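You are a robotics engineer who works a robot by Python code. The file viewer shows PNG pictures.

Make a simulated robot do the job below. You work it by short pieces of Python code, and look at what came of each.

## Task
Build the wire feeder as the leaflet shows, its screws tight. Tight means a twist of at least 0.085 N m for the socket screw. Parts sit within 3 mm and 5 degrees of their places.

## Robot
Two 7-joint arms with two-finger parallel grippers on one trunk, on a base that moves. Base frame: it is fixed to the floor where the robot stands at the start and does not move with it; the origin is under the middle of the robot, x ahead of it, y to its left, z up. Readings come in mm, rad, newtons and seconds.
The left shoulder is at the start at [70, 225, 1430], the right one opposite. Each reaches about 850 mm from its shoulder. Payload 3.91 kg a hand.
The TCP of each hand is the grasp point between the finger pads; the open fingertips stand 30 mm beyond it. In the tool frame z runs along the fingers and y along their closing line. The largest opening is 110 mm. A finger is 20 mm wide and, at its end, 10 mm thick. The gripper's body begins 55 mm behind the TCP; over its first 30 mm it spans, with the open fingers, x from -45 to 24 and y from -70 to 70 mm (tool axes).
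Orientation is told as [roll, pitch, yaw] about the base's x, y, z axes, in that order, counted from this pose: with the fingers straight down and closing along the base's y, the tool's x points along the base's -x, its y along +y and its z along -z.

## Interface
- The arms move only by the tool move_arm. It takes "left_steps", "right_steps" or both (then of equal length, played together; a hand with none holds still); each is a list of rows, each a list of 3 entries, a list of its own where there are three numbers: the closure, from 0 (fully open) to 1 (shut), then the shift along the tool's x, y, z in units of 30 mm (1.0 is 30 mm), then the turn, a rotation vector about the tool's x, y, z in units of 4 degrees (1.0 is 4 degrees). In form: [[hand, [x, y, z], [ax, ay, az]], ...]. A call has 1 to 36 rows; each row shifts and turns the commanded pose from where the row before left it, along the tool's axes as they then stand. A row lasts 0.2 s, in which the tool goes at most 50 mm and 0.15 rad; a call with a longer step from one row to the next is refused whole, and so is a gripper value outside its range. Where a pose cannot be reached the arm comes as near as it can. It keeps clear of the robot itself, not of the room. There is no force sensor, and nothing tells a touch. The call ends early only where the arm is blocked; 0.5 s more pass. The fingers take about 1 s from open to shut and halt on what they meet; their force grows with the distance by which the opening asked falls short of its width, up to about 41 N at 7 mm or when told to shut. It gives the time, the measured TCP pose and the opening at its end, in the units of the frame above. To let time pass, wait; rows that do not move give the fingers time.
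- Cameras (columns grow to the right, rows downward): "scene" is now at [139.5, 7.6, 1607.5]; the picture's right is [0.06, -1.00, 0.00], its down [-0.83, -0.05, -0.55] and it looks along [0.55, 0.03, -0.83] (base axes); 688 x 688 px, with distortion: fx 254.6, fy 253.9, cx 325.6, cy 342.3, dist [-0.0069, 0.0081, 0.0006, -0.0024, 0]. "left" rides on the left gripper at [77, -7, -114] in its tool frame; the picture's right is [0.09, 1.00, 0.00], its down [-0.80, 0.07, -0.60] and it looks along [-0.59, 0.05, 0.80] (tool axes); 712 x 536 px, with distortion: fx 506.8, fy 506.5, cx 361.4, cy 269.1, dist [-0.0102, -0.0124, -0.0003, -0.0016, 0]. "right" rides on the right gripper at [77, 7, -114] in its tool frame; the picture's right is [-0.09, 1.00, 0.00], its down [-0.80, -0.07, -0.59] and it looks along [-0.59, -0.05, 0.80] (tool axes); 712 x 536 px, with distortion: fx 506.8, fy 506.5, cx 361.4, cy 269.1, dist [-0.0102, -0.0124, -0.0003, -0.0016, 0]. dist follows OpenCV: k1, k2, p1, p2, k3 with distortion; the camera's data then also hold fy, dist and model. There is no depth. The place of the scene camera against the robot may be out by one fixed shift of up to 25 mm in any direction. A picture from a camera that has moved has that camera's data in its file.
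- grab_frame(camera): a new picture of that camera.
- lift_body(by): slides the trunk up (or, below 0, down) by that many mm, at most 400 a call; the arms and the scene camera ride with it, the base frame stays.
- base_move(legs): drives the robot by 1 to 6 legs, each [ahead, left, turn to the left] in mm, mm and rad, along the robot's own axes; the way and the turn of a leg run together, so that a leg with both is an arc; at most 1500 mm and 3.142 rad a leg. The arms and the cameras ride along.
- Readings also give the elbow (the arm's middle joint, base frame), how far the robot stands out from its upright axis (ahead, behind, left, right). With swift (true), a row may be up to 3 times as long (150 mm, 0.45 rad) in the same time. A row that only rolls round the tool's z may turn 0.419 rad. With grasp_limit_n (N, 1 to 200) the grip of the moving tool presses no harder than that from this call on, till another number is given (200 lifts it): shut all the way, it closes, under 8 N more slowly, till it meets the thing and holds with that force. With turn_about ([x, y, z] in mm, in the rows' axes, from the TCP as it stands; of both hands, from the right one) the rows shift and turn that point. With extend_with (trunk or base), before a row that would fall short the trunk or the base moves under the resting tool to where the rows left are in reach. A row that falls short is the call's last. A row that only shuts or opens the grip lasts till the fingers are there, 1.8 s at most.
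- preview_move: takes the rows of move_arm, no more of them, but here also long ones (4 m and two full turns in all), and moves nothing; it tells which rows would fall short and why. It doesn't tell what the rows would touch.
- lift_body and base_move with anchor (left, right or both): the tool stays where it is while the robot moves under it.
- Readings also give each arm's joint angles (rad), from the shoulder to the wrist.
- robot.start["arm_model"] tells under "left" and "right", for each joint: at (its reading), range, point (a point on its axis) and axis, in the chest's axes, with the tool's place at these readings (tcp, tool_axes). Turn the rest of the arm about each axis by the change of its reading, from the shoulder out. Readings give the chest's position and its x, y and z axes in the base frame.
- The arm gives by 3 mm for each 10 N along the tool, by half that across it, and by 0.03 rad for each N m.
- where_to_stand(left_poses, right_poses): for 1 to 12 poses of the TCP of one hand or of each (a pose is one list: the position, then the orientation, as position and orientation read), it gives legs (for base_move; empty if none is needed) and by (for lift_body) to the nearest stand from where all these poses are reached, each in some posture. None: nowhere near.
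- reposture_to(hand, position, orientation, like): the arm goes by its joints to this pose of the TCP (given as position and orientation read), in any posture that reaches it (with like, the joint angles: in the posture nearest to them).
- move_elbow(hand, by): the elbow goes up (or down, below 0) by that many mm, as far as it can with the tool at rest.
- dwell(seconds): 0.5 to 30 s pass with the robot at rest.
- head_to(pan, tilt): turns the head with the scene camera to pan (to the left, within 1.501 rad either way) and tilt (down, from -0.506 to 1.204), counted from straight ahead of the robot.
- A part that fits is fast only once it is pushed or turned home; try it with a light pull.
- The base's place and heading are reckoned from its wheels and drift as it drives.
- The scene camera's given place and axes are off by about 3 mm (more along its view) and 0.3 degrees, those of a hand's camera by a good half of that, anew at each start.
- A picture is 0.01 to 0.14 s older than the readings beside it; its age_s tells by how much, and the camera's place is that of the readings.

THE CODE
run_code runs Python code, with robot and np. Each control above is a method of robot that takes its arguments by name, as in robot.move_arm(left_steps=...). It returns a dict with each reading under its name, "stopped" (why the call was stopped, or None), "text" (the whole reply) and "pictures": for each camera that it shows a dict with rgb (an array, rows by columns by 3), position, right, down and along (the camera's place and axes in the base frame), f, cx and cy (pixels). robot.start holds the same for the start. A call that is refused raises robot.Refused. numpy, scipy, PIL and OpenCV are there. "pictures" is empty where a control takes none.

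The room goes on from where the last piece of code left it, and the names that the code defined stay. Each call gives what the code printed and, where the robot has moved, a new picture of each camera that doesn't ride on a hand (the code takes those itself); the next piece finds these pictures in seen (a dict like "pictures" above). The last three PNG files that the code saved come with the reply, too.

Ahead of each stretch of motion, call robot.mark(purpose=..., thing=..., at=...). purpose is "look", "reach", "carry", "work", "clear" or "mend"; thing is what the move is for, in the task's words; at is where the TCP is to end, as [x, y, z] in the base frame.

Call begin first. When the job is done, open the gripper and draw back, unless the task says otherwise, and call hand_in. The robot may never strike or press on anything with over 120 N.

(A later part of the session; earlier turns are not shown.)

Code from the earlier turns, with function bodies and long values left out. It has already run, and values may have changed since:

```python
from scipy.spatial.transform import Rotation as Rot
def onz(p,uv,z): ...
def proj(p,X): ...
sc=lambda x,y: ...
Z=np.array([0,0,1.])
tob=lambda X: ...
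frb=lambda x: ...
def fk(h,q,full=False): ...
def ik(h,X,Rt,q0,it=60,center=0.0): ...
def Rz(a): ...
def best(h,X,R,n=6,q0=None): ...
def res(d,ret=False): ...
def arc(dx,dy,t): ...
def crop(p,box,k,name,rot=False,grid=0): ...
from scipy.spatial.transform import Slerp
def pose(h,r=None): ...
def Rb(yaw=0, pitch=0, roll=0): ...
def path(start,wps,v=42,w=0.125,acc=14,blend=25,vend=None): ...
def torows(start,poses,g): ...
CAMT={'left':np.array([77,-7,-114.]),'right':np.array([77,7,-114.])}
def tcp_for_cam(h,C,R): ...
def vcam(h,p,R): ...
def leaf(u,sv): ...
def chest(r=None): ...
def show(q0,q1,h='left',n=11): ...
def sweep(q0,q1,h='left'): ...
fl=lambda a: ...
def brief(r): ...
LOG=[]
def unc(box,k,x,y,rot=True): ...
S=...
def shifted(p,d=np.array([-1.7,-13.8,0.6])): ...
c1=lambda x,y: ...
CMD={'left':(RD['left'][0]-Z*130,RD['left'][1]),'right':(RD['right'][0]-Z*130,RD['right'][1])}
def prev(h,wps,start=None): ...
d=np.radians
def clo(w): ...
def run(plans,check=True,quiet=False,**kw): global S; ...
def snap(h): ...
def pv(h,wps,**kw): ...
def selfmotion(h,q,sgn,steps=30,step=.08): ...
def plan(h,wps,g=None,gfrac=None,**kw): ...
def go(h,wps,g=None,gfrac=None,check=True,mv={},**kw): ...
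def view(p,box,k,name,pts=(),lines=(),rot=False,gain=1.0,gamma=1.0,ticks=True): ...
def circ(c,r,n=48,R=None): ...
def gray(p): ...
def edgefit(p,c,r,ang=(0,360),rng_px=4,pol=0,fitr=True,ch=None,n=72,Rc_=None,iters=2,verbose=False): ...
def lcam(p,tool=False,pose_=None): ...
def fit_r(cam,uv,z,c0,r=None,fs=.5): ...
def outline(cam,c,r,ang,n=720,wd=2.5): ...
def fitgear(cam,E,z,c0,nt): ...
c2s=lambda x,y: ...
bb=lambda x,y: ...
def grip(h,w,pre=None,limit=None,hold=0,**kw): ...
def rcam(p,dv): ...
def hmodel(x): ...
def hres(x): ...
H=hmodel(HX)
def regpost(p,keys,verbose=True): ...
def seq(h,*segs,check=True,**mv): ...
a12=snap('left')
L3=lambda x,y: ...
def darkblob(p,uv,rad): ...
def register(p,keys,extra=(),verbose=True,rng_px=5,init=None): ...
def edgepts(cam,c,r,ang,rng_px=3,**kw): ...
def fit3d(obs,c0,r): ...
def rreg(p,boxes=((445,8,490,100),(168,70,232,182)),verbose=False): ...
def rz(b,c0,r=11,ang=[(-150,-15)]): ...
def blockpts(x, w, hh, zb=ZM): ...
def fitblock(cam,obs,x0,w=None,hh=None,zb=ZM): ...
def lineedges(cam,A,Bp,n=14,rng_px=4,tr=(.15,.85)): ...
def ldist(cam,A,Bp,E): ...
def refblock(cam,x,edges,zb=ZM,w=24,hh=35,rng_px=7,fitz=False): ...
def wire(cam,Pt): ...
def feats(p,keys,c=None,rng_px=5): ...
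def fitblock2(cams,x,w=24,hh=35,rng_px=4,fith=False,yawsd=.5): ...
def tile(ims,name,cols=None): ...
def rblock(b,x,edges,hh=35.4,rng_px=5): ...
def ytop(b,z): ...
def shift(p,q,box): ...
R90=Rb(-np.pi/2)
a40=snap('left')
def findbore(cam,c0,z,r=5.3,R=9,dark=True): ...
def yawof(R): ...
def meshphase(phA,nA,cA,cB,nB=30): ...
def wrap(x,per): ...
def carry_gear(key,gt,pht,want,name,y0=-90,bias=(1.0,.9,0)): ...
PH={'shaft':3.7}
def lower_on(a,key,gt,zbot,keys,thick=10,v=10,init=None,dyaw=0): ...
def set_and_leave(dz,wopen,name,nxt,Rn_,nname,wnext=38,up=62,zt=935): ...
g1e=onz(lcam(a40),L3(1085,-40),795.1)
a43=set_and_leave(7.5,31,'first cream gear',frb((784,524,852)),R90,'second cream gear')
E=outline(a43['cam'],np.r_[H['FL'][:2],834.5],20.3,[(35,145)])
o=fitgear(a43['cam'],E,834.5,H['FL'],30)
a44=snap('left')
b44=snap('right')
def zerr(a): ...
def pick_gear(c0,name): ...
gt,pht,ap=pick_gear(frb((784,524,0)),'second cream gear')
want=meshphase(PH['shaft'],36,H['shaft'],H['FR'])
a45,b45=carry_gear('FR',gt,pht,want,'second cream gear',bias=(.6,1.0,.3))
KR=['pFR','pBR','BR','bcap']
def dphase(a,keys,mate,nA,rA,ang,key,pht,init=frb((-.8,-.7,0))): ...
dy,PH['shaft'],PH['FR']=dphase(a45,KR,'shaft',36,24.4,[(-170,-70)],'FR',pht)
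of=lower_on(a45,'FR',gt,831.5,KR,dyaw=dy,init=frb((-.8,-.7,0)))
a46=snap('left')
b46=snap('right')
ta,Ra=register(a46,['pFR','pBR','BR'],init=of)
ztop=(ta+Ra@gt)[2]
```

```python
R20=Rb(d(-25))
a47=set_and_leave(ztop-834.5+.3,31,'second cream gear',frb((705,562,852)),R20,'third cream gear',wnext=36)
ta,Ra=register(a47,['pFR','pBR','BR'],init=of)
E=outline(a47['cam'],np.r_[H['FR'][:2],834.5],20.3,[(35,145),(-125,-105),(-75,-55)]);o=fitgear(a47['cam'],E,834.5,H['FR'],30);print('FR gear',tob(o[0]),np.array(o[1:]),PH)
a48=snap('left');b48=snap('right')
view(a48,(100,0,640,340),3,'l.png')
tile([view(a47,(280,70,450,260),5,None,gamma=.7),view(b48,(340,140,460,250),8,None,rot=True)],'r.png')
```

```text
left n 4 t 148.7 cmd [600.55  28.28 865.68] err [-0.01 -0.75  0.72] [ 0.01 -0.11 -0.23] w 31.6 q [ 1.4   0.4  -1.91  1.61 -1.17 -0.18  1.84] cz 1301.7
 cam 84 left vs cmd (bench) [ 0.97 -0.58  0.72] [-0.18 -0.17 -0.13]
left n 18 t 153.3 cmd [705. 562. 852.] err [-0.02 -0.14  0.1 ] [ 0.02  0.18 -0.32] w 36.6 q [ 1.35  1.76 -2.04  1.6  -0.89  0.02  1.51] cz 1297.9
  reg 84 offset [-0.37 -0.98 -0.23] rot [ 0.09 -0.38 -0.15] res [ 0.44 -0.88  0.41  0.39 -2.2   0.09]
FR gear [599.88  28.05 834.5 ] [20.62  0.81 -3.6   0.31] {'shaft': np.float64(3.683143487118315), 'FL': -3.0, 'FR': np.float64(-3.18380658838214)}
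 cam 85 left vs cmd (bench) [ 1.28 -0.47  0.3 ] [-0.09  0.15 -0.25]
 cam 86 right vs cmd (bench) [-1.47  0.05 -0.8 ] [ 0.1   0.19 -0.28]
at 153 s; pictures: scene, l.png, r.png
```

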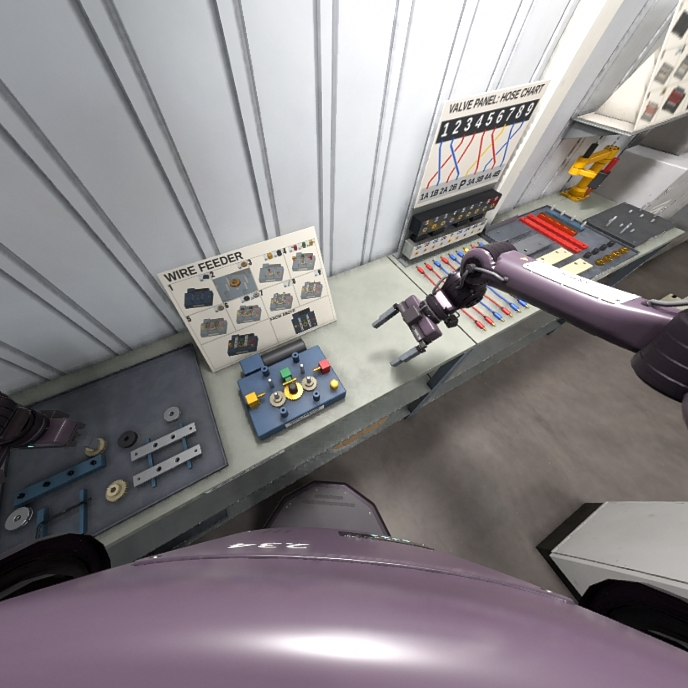

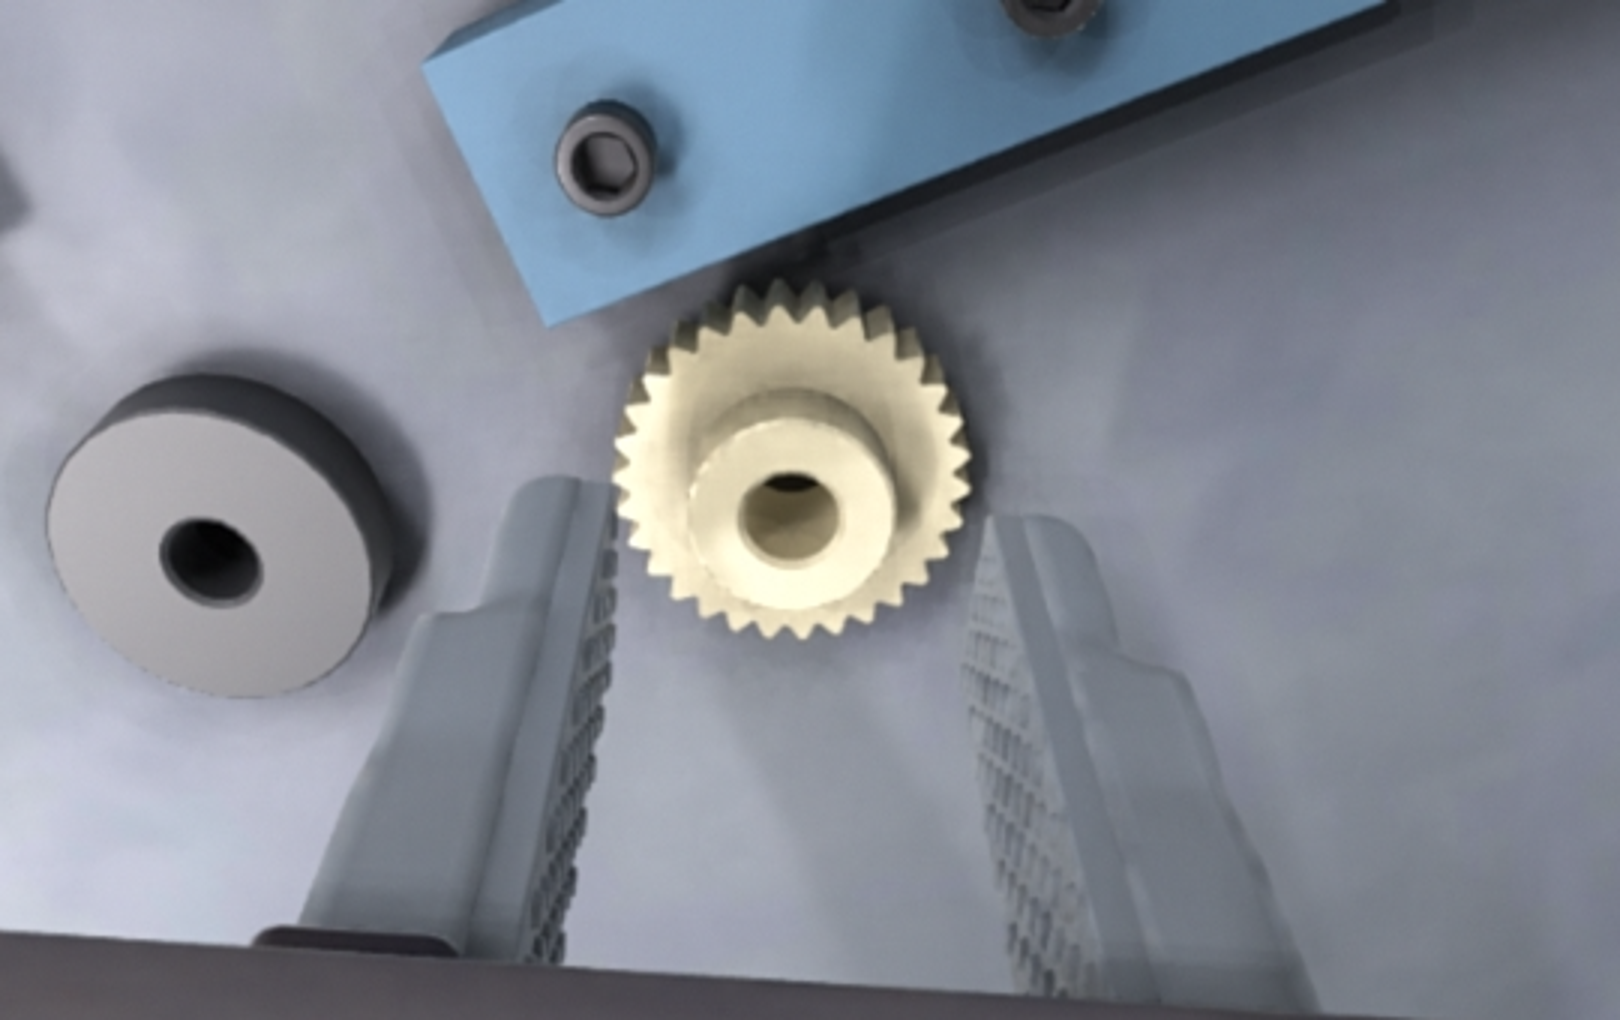

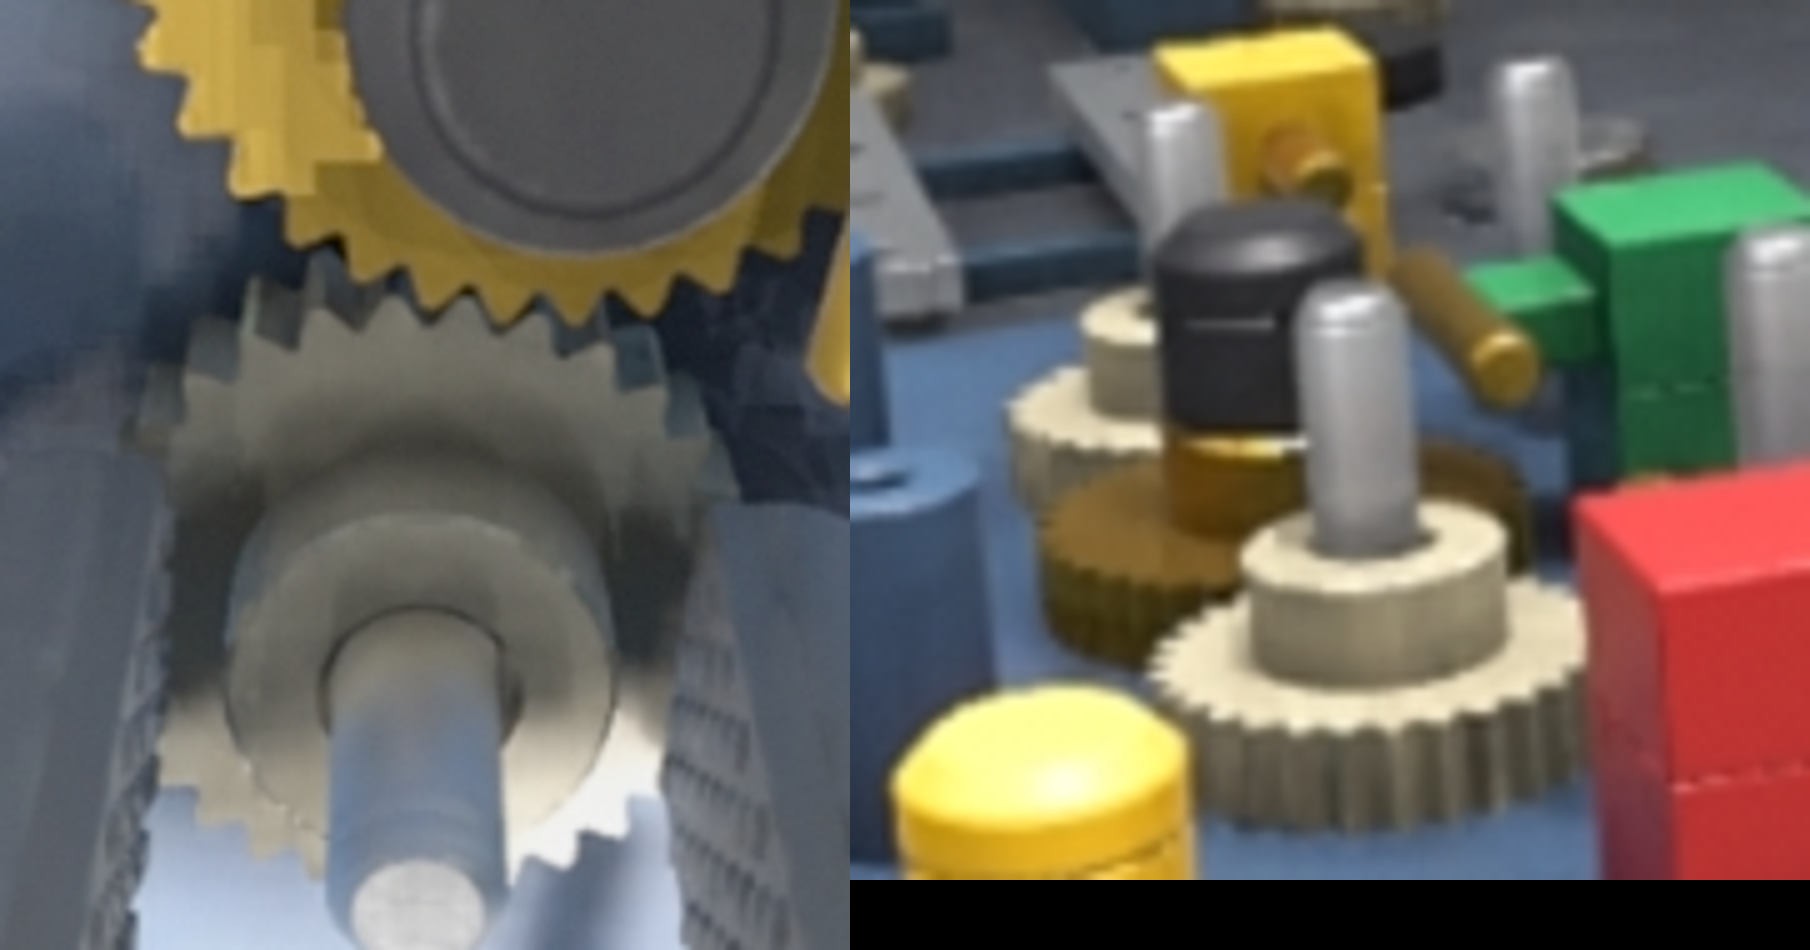

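```python
print(tob(onz(lcam(a48),L3(548,326),801)),tob(onz(lcam(a48),L3(1380,0),801)))
gt,pht,ap=pick_gear(frb((705,562,0)),'third cream gear')
want=meshphase(PH['FR'],30,H['FR'],H['BR']);print('want',wrap(want,12))
a49,b49=carry_gear('BR',gt,pht,want,'third cream gear',bias=(.8,.6,.3))
view(a49,(60,0,660,340),3,'l.png',pts=proj(lcam(a49),[H[k] for k in H]))
```

```text
[676.02 544.23 801.  ] [674.39 633.44 801.  ]
 cam 87 left vs cmd (bench) [ 1.28 -0.47  0.3 ] [-0.09  0.15 -0.25]
 gear at [704.83 561.9  795.06] [20.53  0.98 -3.97  0.07]
left n 5 t 155.1 cmd [704.83 561.9  826.76] err [ 2.5  -0.72 -0.46] [-0.14  0.25  0.19] w 22.4 q [ 1.31  1.69 -2.1   1.55 -0.79  0.05  1.55] cz 1297.9
 cam 88 left vs cmd (bench) [ 0.22  0.48 -0.66] [-0.18  0.25  0.19]
 in hand [-0.52 -0.07 31.5 ] [20.51  1.   -4.39  0.08]
want -1.69258832419996
left n 20 t 160.0 cmd [641.77  29.57 912.8 ] err [0.62 1.64 1.1 ] [-0.01 -0.17  0.11] w 22.4 q [ 1.48  0.46 -1.86  1.61 -1.24 -0.1   1.61] cz 1303.0
 cam 89 left vs cmd (bench) [0.37 0.31 1.1 ] [-0.12 -0.03  0.22]
 cam 90 right vs cmd (bench) [-0.45 -1.71 -0.5 ] [ 0.21  0.14 -0.38]
at 160 s; pictures: scene, l.png
```

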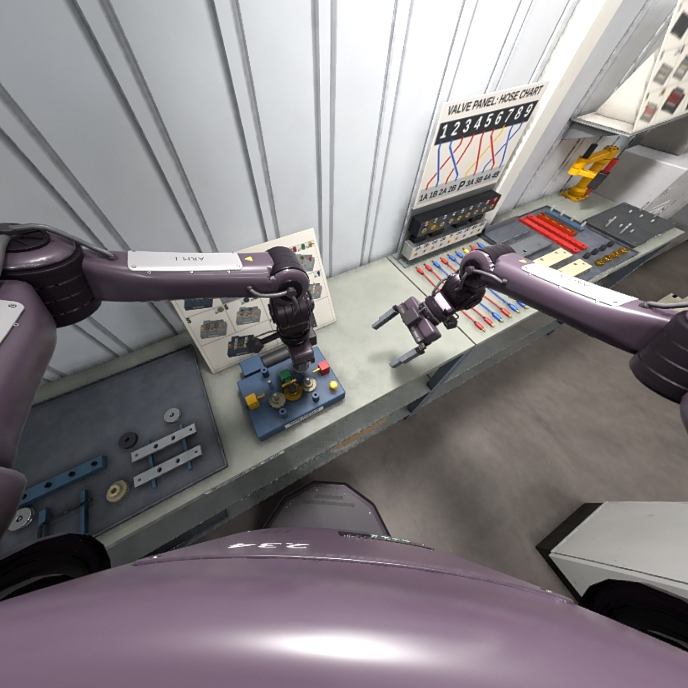

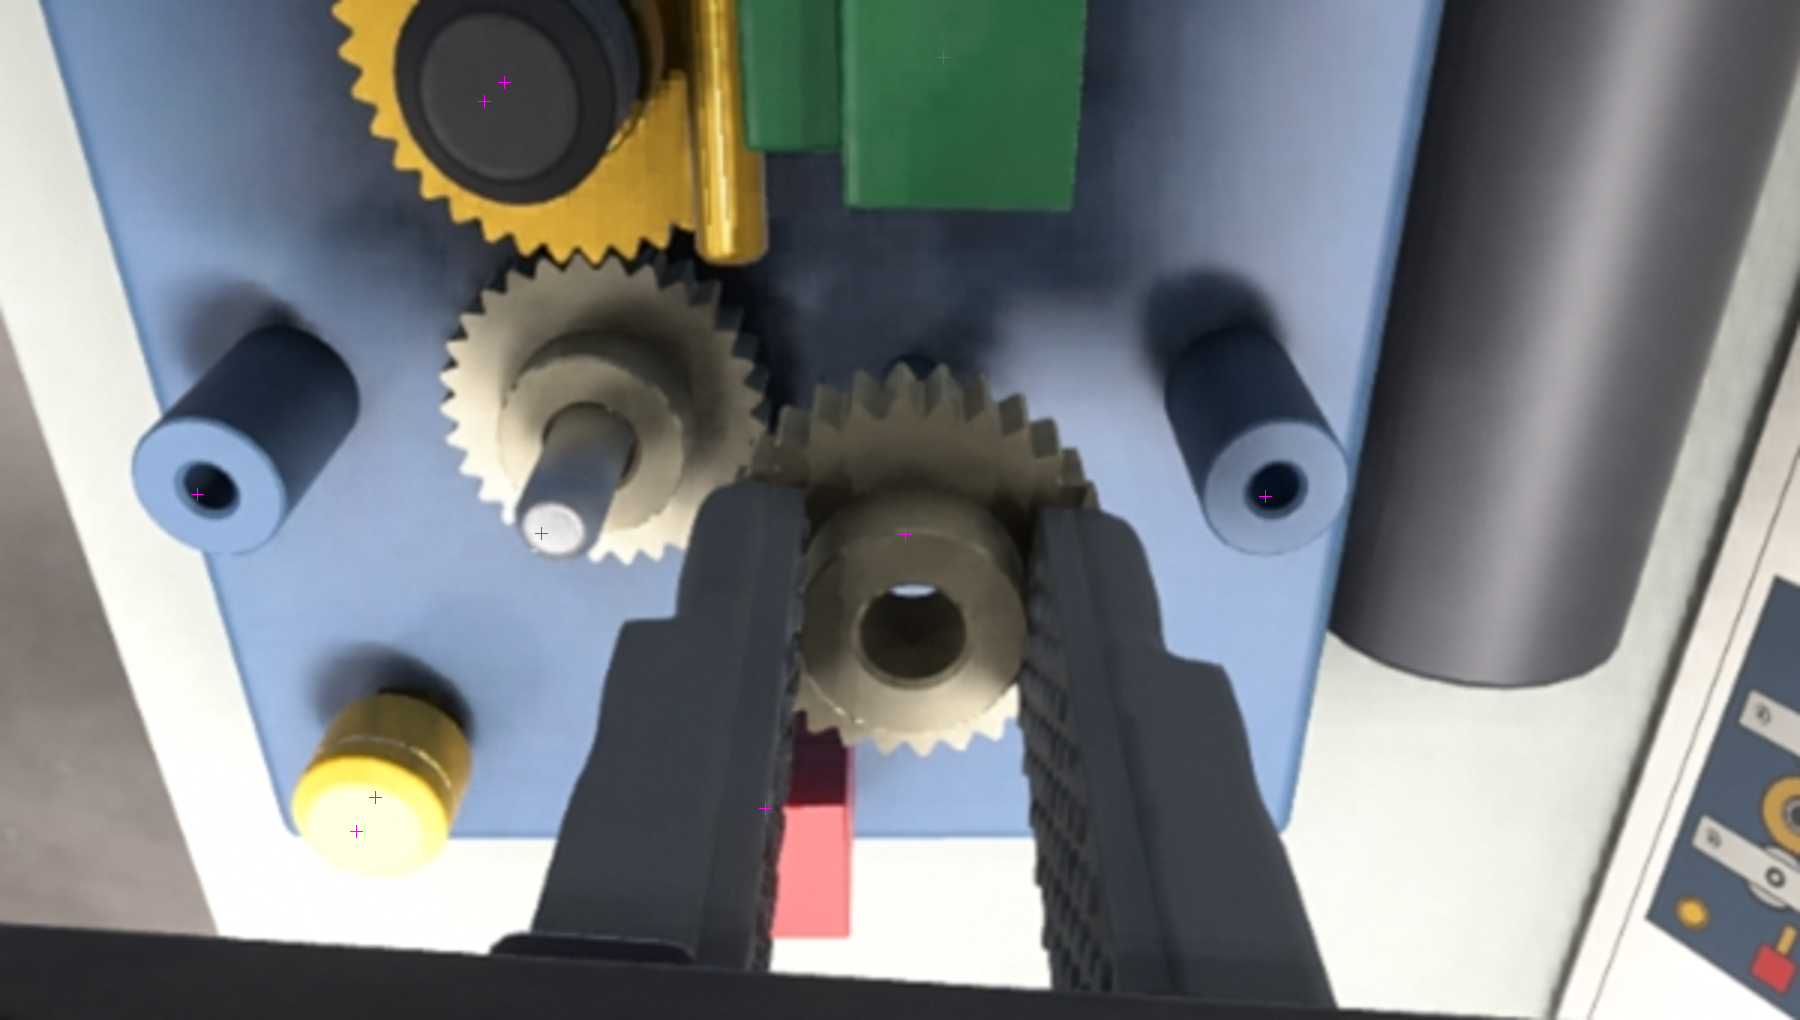

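```python
KR=['pFR','pBR','FR','bcap']
gt2=gt+[.3,0,-.6]
dy,PH['FR'],PH['BR']=dphase(a49,KR,'FR',30,20.3,[(110,225)],'BR',pht,init=frb((-1.2,-.8,.5)))
of=lower_on(a49,'BR',gt2,831.5,KR,dyaw=dy,init=frb((-1.2,-.8,.5)))
a50=snap('left');b50=snap('right');ta,Ra=register(a50,['pFR','pBR','FR'],init=of);ztop=(ta+Ra@gt2)[2];print(tob(ta+Ra@gt2))
tile([view(a50,(230,90,440,280),5,None,gamma=.7),view(b50,(310,150,420,260),7,None,rot=True)],'l.png')
```

```text
mate [600.   27.9 834.5] [20.33  1.04 -3.22  0.06]
  dyaw -0.059696521161527016
  reg 89 offset [-1.23 -0.38  0.58] rot [-0.03 -0.02  0.09] res [ 0.64  0.77  0.06  0.22 -0.58 -0.33 -0.49 -1.58]
  correct [ 0.39 -0.51  0.  ] bottom now 872.4816139448249
left n 7 t 161.7 cmd [642.16  29.07 871.82] err [-0.01  0.69 -0.02] [ 0.1  -0.18  0.17] w 22.4 q [ 1.44  0.42 -1.92  1.53 -1.16 -0.11  1.58] cz 1299.0
 cam 91 left vs cmd (bench) [-0.57  0.02  1.48] [-0.04 -0.15  0.16]
 cam 92 right vs cmd (bench) [-0.55 -1.74 -0.5 ] [ 0.2   0.14 -0.38]
  reg 91 offset [-1.56 -0.13  1.02] rot [-0.02  0.09  0.05] res [-0.29  0.57 -0.01 -0.03  0.48 -1.08]
[640.47  28.71 841.94]
at 162 s; pictures: scene, l.png
```

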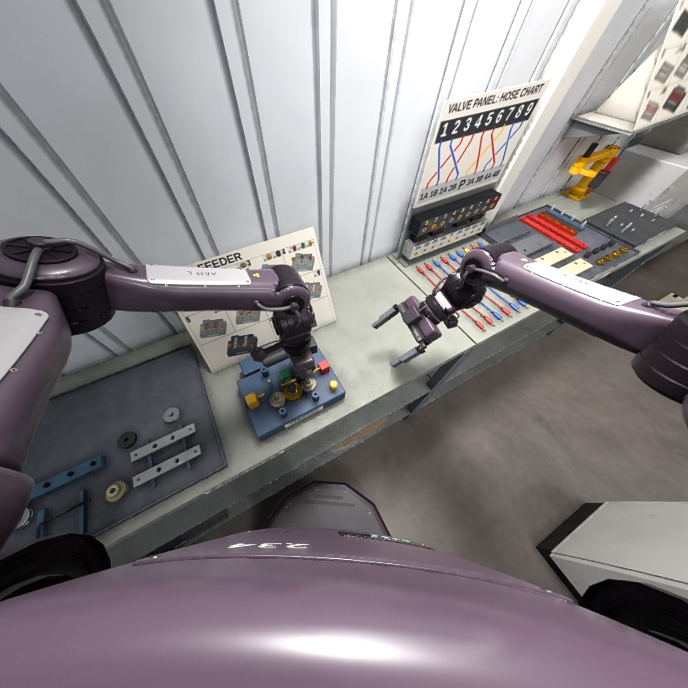

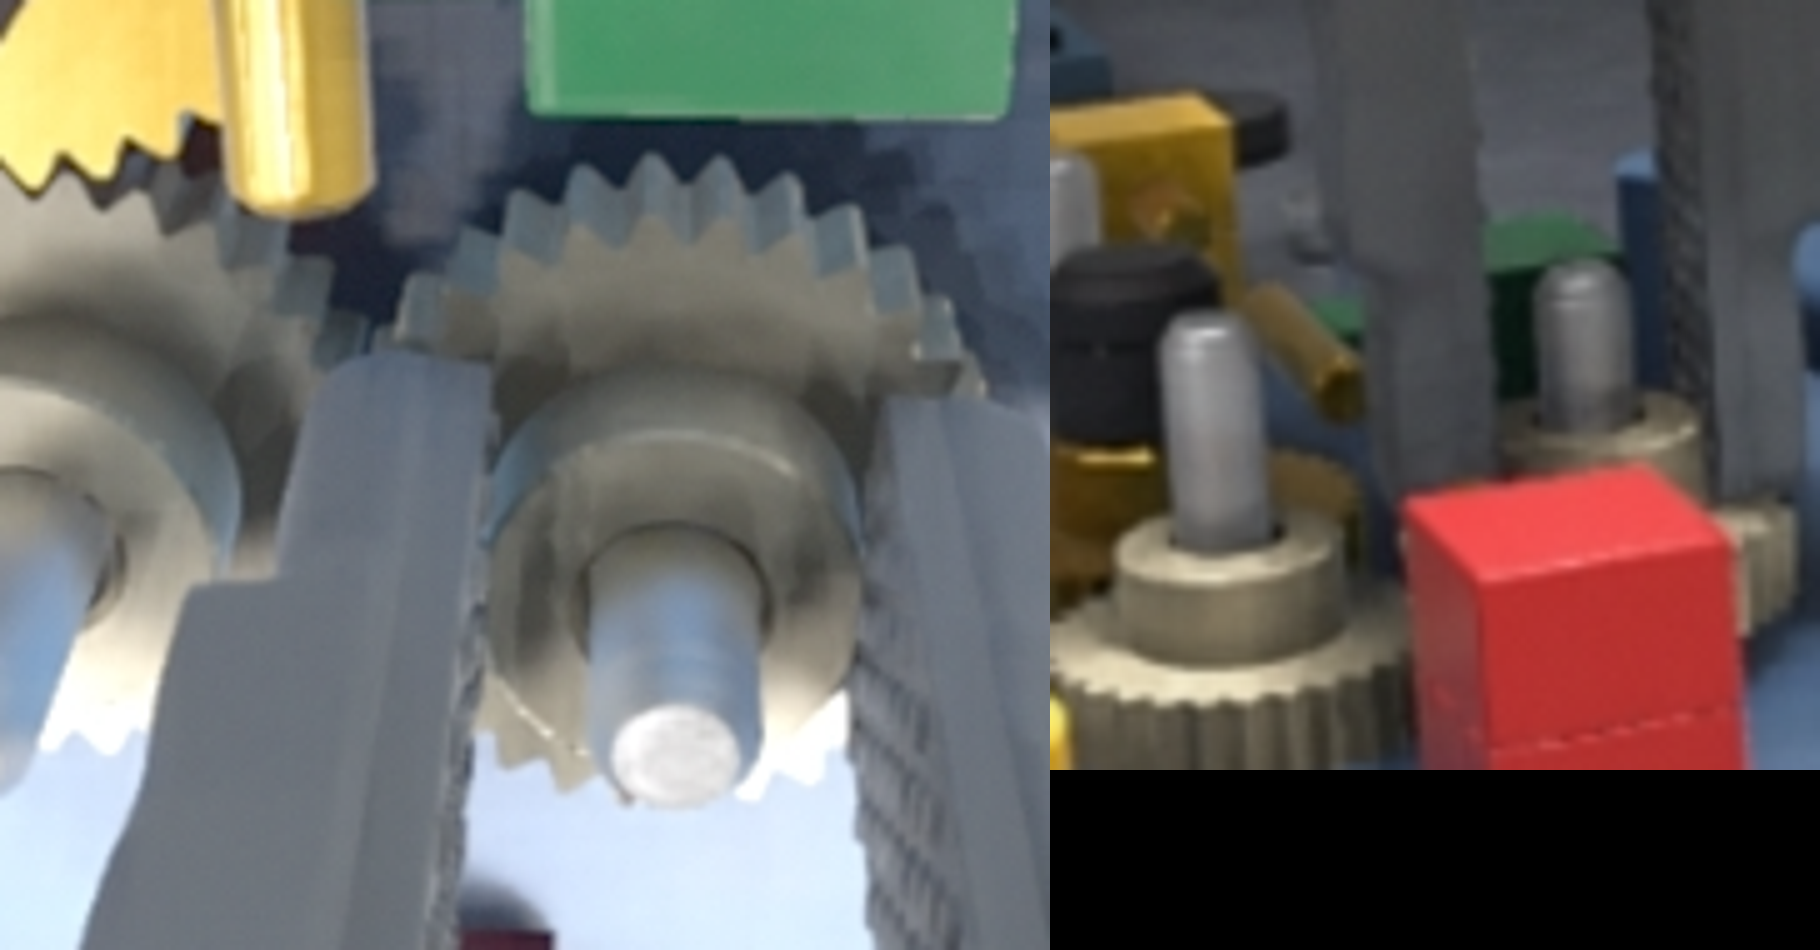

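```python
e4=tob(onz(lcam(a12),L3(1597,713),805));print(e4)
a51=set_and_leave(ztop-834.5+.3,30,'third cream gear',frb((e4[0]-1,e4[1]-1,852)),R90,'fourth cream gear',wnext=38)
a52=snap('left');b52=snap('right')
view(a52,(100,0,640,340),3,'l.png')
tile([view(a51,(230,90,450,280),5,None,gamma=.7),view(b52,(310,150,420,260),7,None,rot=True)],'r.png')
```

```text
[580.35 521.57 805.  ]
left n 4 t 162.9 cmd [642.16  29.07 864.08] err [ 0.85 -0.6   1.12] [ 0.11 -0.07  0.17] w 30.3 q [ 1.42  0.41 -1.93  1.51 -1.15 -0.12  1.57] cz 1299.0
 cam 93 left vs cmd (bench) [-0.12 -1.3   0.62] [ 0.04 -0.17  0.22]
left n 17 t 167.4 cmd [579.35 520.57 852.  ] err [ 1.06  1.33 -1.  ] [ 0.06  0.17 -0.18] w 38.3 q [ 1.4   2.05 -2.19  2.03 -0.82 -0.24  0.4 ] cz 1297.7
 cam 94 left vs cmd (bench) [0.47 0.34 1.6 ] [ 0.02  0.25 -0.1 ]
 cam 95 right vs cmd (bench) [-0.33 -0.51  0.2 ] [ 0.08  0.21 -0.3 ]
at 167 s; pictures: scene, l.png, r.png
```

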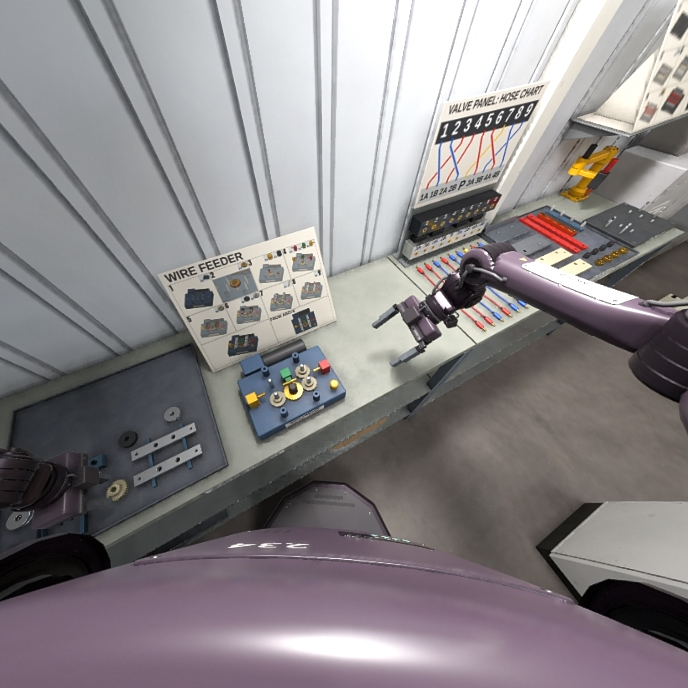

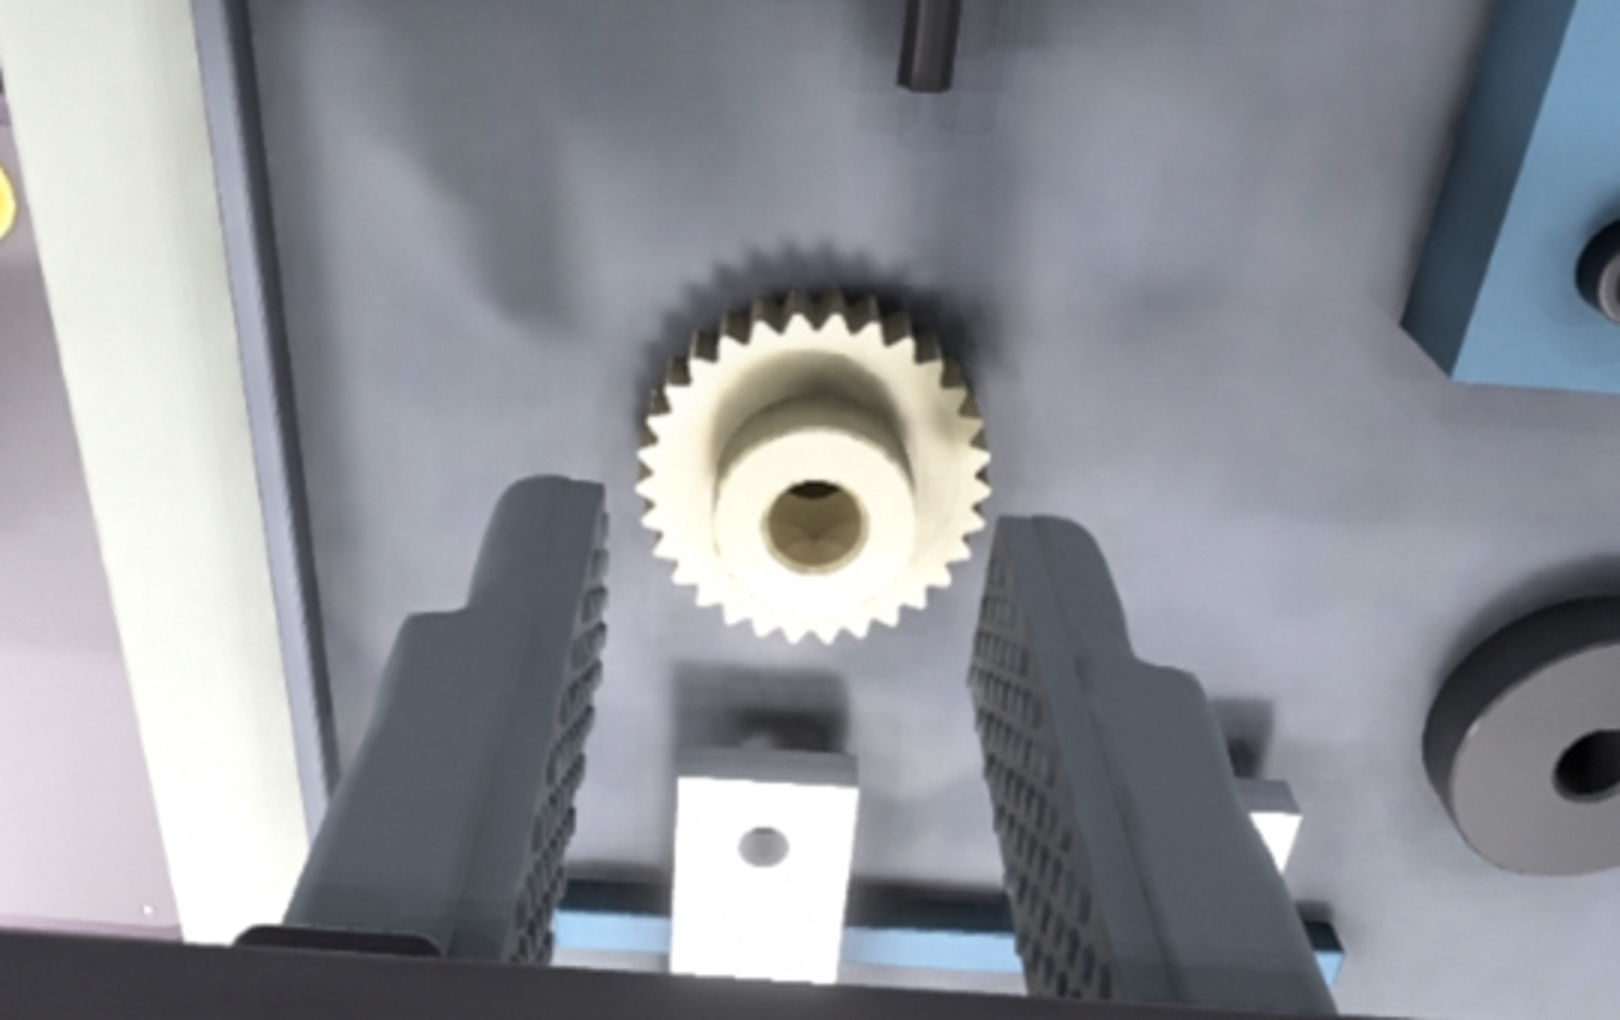

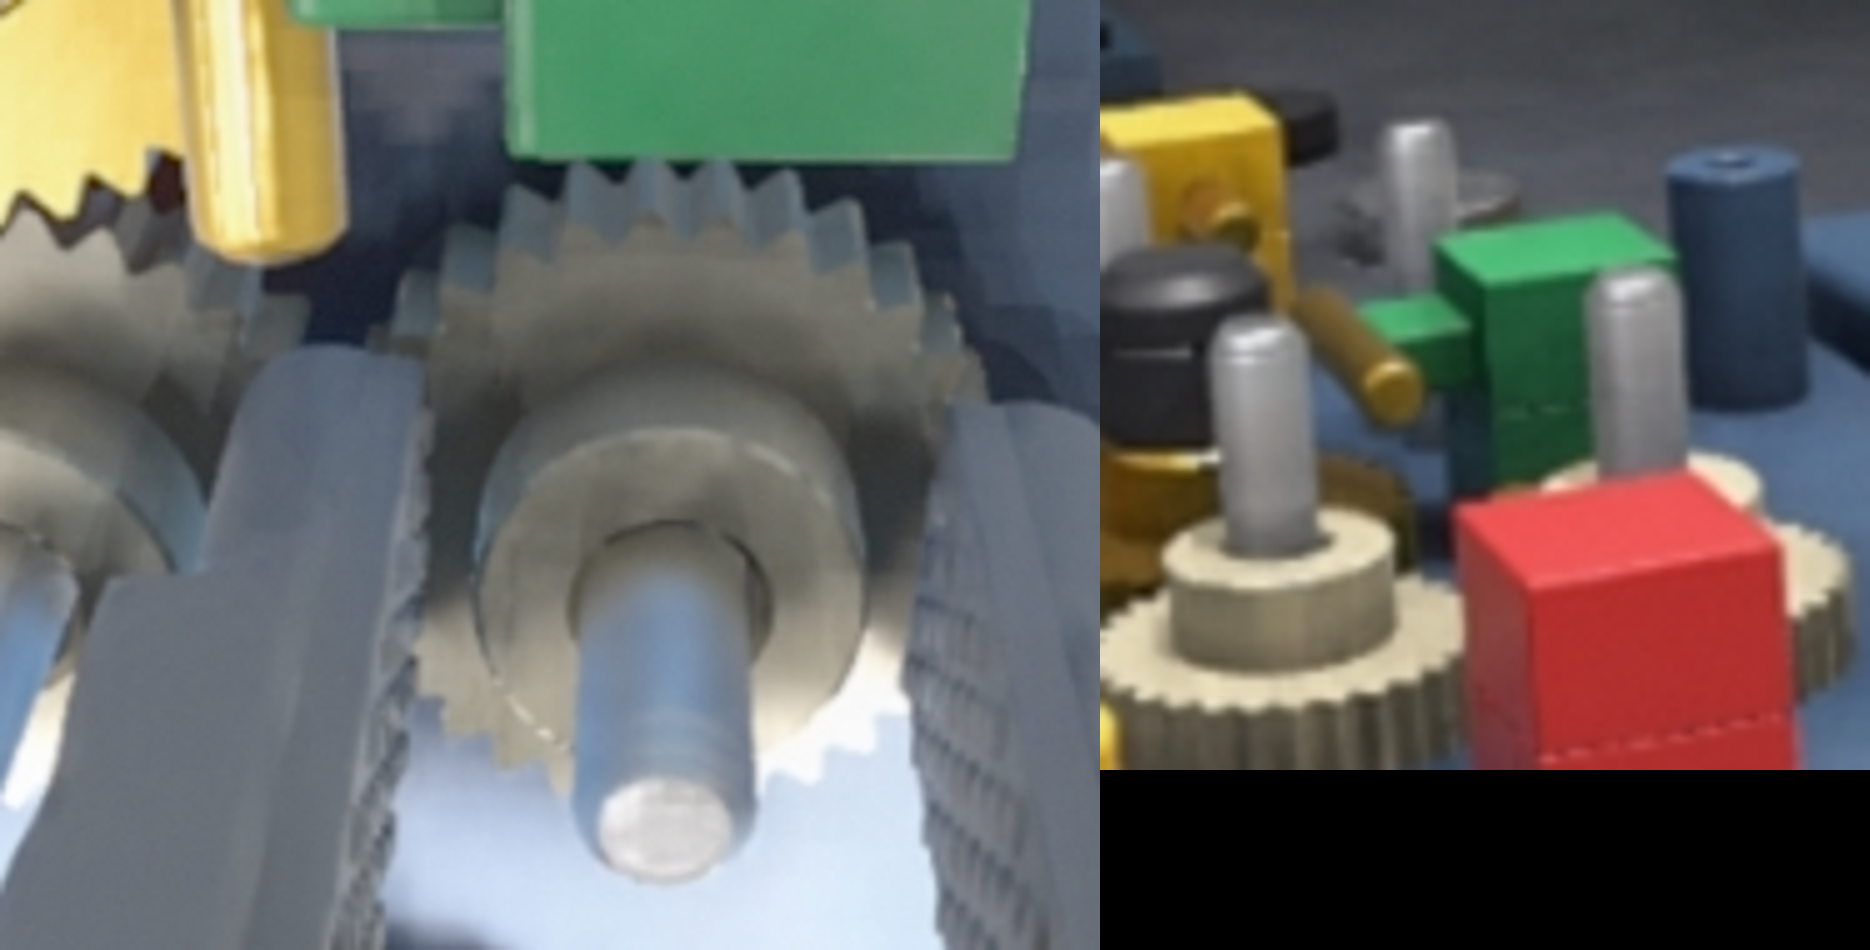

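```python
gt,pht,ap=pick_gear(frb((582,519,0)),'fourth cream gear')
want=meshphase(PH['FL'],30,H['FL'],H['BL']);print('want',wrap(want,12))
a53,b53=carry_gear('BL',gt,pht,want,'fourth cream gear',bias=(.8,.4,.2))
view(a53,(60,0,660,340),3,'l.png',pts=proj(lcam(a53),[H[k] for k in H]))
KL=['pFL','pBL','FL','bcap']
dy,PH['FL'],PH['BL']=dphase(a53,KL,'FL',30,20.3,[(110,225)],'BL',pht,init=frb((-.8,-.5,0)))
of=lower_on(a53,'BL',gt,831.5,KL,dyaw=dy,init=frb((-.8,-.5,0)))
a54=snap('left');b54=snap('right');ta,Ra=register(a54,['pFL','pBL','FL'],init=of);ztop=(ta+Ra@gt)[2];print(tob(ta+Ra@gt))
tile([view(a54,(230,90,440,280),5,None,gamma=.7),view(b54,(310,150,420,260),7,None,rot=True)],'r.png')
```

```text
cam 96 left vs cmd (bench) [0.47 0.34 1.6 ] [ 0.02  0.25 -0.1 ]
 gear at [581.91 520.05 794.98] [20.39  1.01  4.55  0.07]
left n 5 t 169.3 cmd [581.91 520.05 826.68] err [ 0.16 -0.22  0.82] [ 0.    0.17 -0.18] w 22.4 q [ 1.38  1.93 -2.3   1.95 -0.68 -0.23  0.42] cz 1307.3
 cam 97 left vs cmd (bench) [-0.69 -1.09 -0.48] [-0.09  0.12  0.02]
 in hand [ 1.46 -0.12 31.5 ] [20.55  0.68  4.43  0.19]
Traceback (most recent call last):
  File "code86", line 2, in <module>
    gt,pht,ap=pick_gear(frb((582,519,0)),'fourth cream gear')
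              ~~~~~~~~~^^^^^^^^^^^^^^^^^^^^^^^^^^^^^^^^^^^^^^
  File "code80", line 14, in pick_gear
    gt=R.T@(o[0]-g_);print(' in hand',gt,np.array(o[1:]));assert abs(o[1]-20.3)<.6 and o[2]>.8
                                                                 ^^^^^^^^^^^^^^^^^^^^^^^^^^^^^
AssertionError
at 169 s; pictures: scene
```

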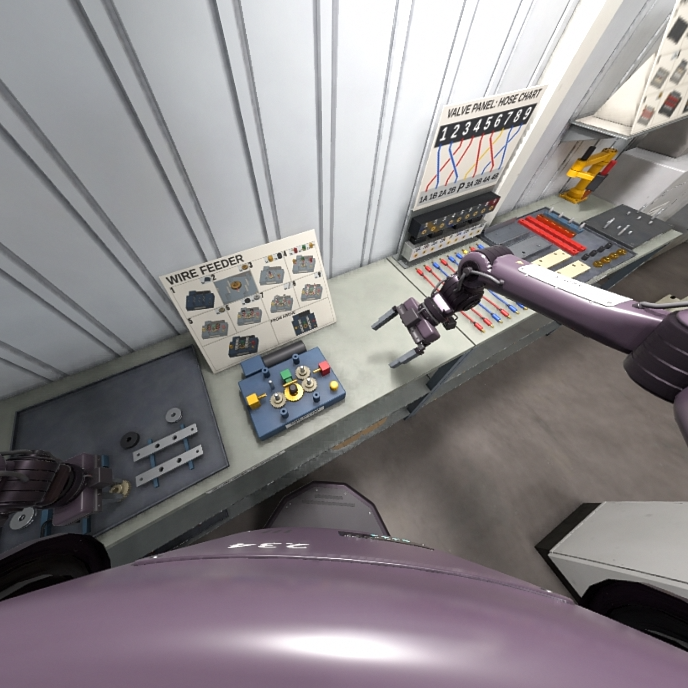

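```python
a=LOG[97];c=lcam(a);g_,R=a['cmd'];y=yawof(R);cc=g_+R@[1.5,0,31.5]
for it in range(2):
    E=outline(c,cc,20.3,[(y+180-50,y+180+50),(y-28,y+28)]);o=fitgear(c,E,cc[2],cc,30);cc=o[0]
gt=R.T@(o[0]-g_);pht=o[3]-y;print(gt,np.array(o[1:]))
view(a,(290,90,440,260),6,'l.png',pts=E[::3])
```

```text
[ 1.69 -0.07 31.5 ] [20.47  1.01  4.6   0.07]
at 169 s; pictures: l.png
```

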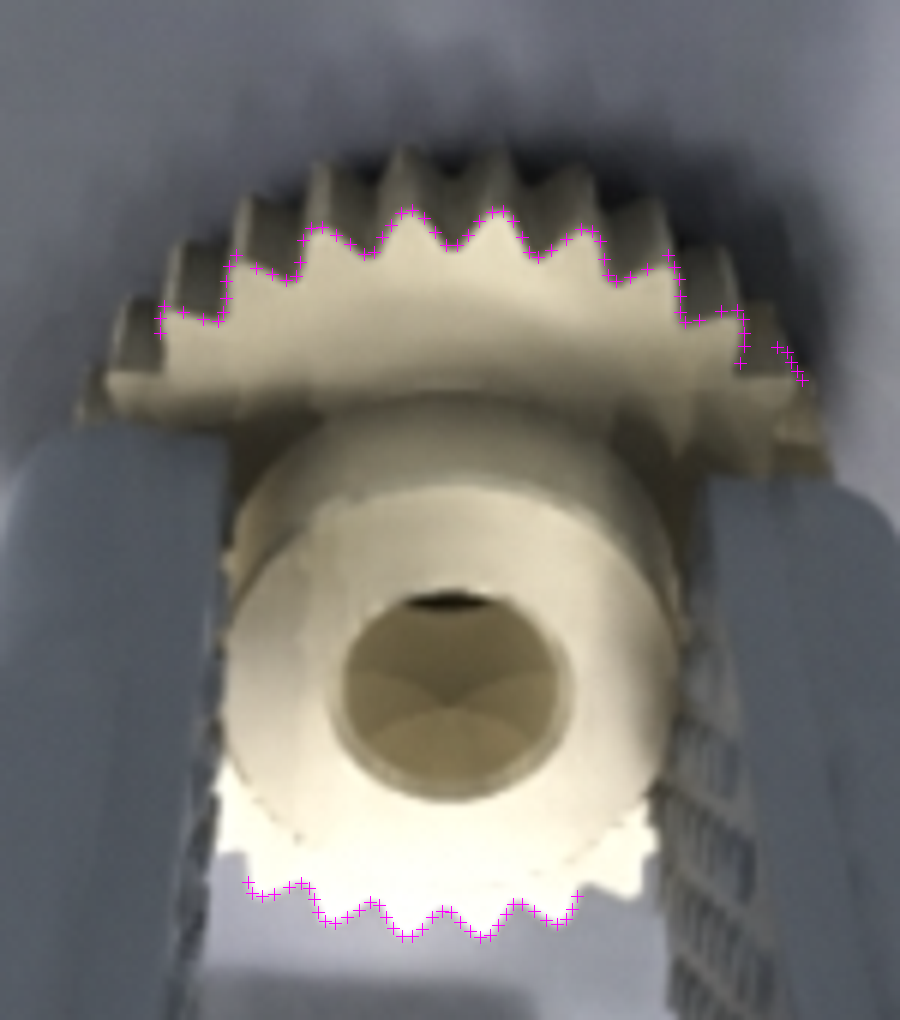

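```python
gt=gt+[.25,0,-.5]
want=meshphase(PH['FL'],30,H['FL'],H['BL']);print('want',wrap(want,12))
a53,b53=carry_gear('BL',gt,pht,want,'fourth cream gear',bias=(.8,.4,.2))
view(a53,(60,0,660,340),3,'l.png',pts=proj(lcam(a53),[H[k] for k in H]))
KL=['pFL','pBL','FL','bcap']
dy,PH['FL'],PH['BL']=dphase(a53,KL,'FL',30,20.3,[(110,225)],'BL',pht,init=frb((-.8,-.5,0)))
of=lower_on(a53,'BL',gt,831.5,KL,dyaw=dy,init=frb((-.8,-.5,0)))
a54=snap('left');b54=snap('right');ta,Ra=register(a54,['pFL','pBL','FL'],init=of);ztop=(ta+Ra@gt)[2];print(tob(ta+Ra@gt))
tile([view(a54,(230,90,440,280),5,None,gamma=.7),view(b54,(310,150,420,260),7,None,rot=True)],'r.png')
```

```text
want -1.8763949125821568
left n 17 t 173.9 cmd [641.03 117.27 912.2 ] err [ 0.8   0.05 -0.1 ] [ 0.12 -0.05 -0.04] w 22.4 q [ 1.45  0.74 -1.85  1.85 -1.24 -0.18  1.72] cz 1303.4
 cam 98 left vs cmd (bench) [-1.8  -1.52 -0.8 ] [ 0.11 -0.03 -0.02]
 cam 99 right vs cmd (bench) [-0.74 -1.81 -0.9 ] [ 0.15  0.12 -0.34]
  mate [598.21 118.53 834.5 ] [20.38  1.03 -3.32  0.05]
  dyaw 0.48429690485477295
  reg 98 offset [-1.68 -0.95 -0.19] rot [-0.01 -0.06 -0.16] res [ 0.07  0.32  0.25  0.73 -0.01 -1.27 -0.82 -0.91]
  correct [0.84 0.56 0.  ] bottom now 871.0047266229657
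left n 7 t 175.6 cmd [641.87 117.82 872.7 ] err [ 0.11 -0.35  0.5 ] [ 0.1   0.18 -0.12] w 22.4 q [ 1.38  0.71 -1.88  1.77 -1.17 -0.23  1.68] cz 1303.4
 cam 100 left vs cmd (bench) [-0.86 -1.25  1.1 ] [0.09 0.23 0.04]
 cam 101 right vs cmd (bench) [-0.45 -1.71 -1.1 ] [ 0.16  0.15 -0.33]
  reg 100 offset [-1.6  -0.69  0.93] rot [-0.02  0.01 -0.03] res [-0.23  0.27 -0.03  0.27  0.42 -1.19]
[640.   119.05 842.63]
at 176 s; pictures: scene, l.png, r.png
```

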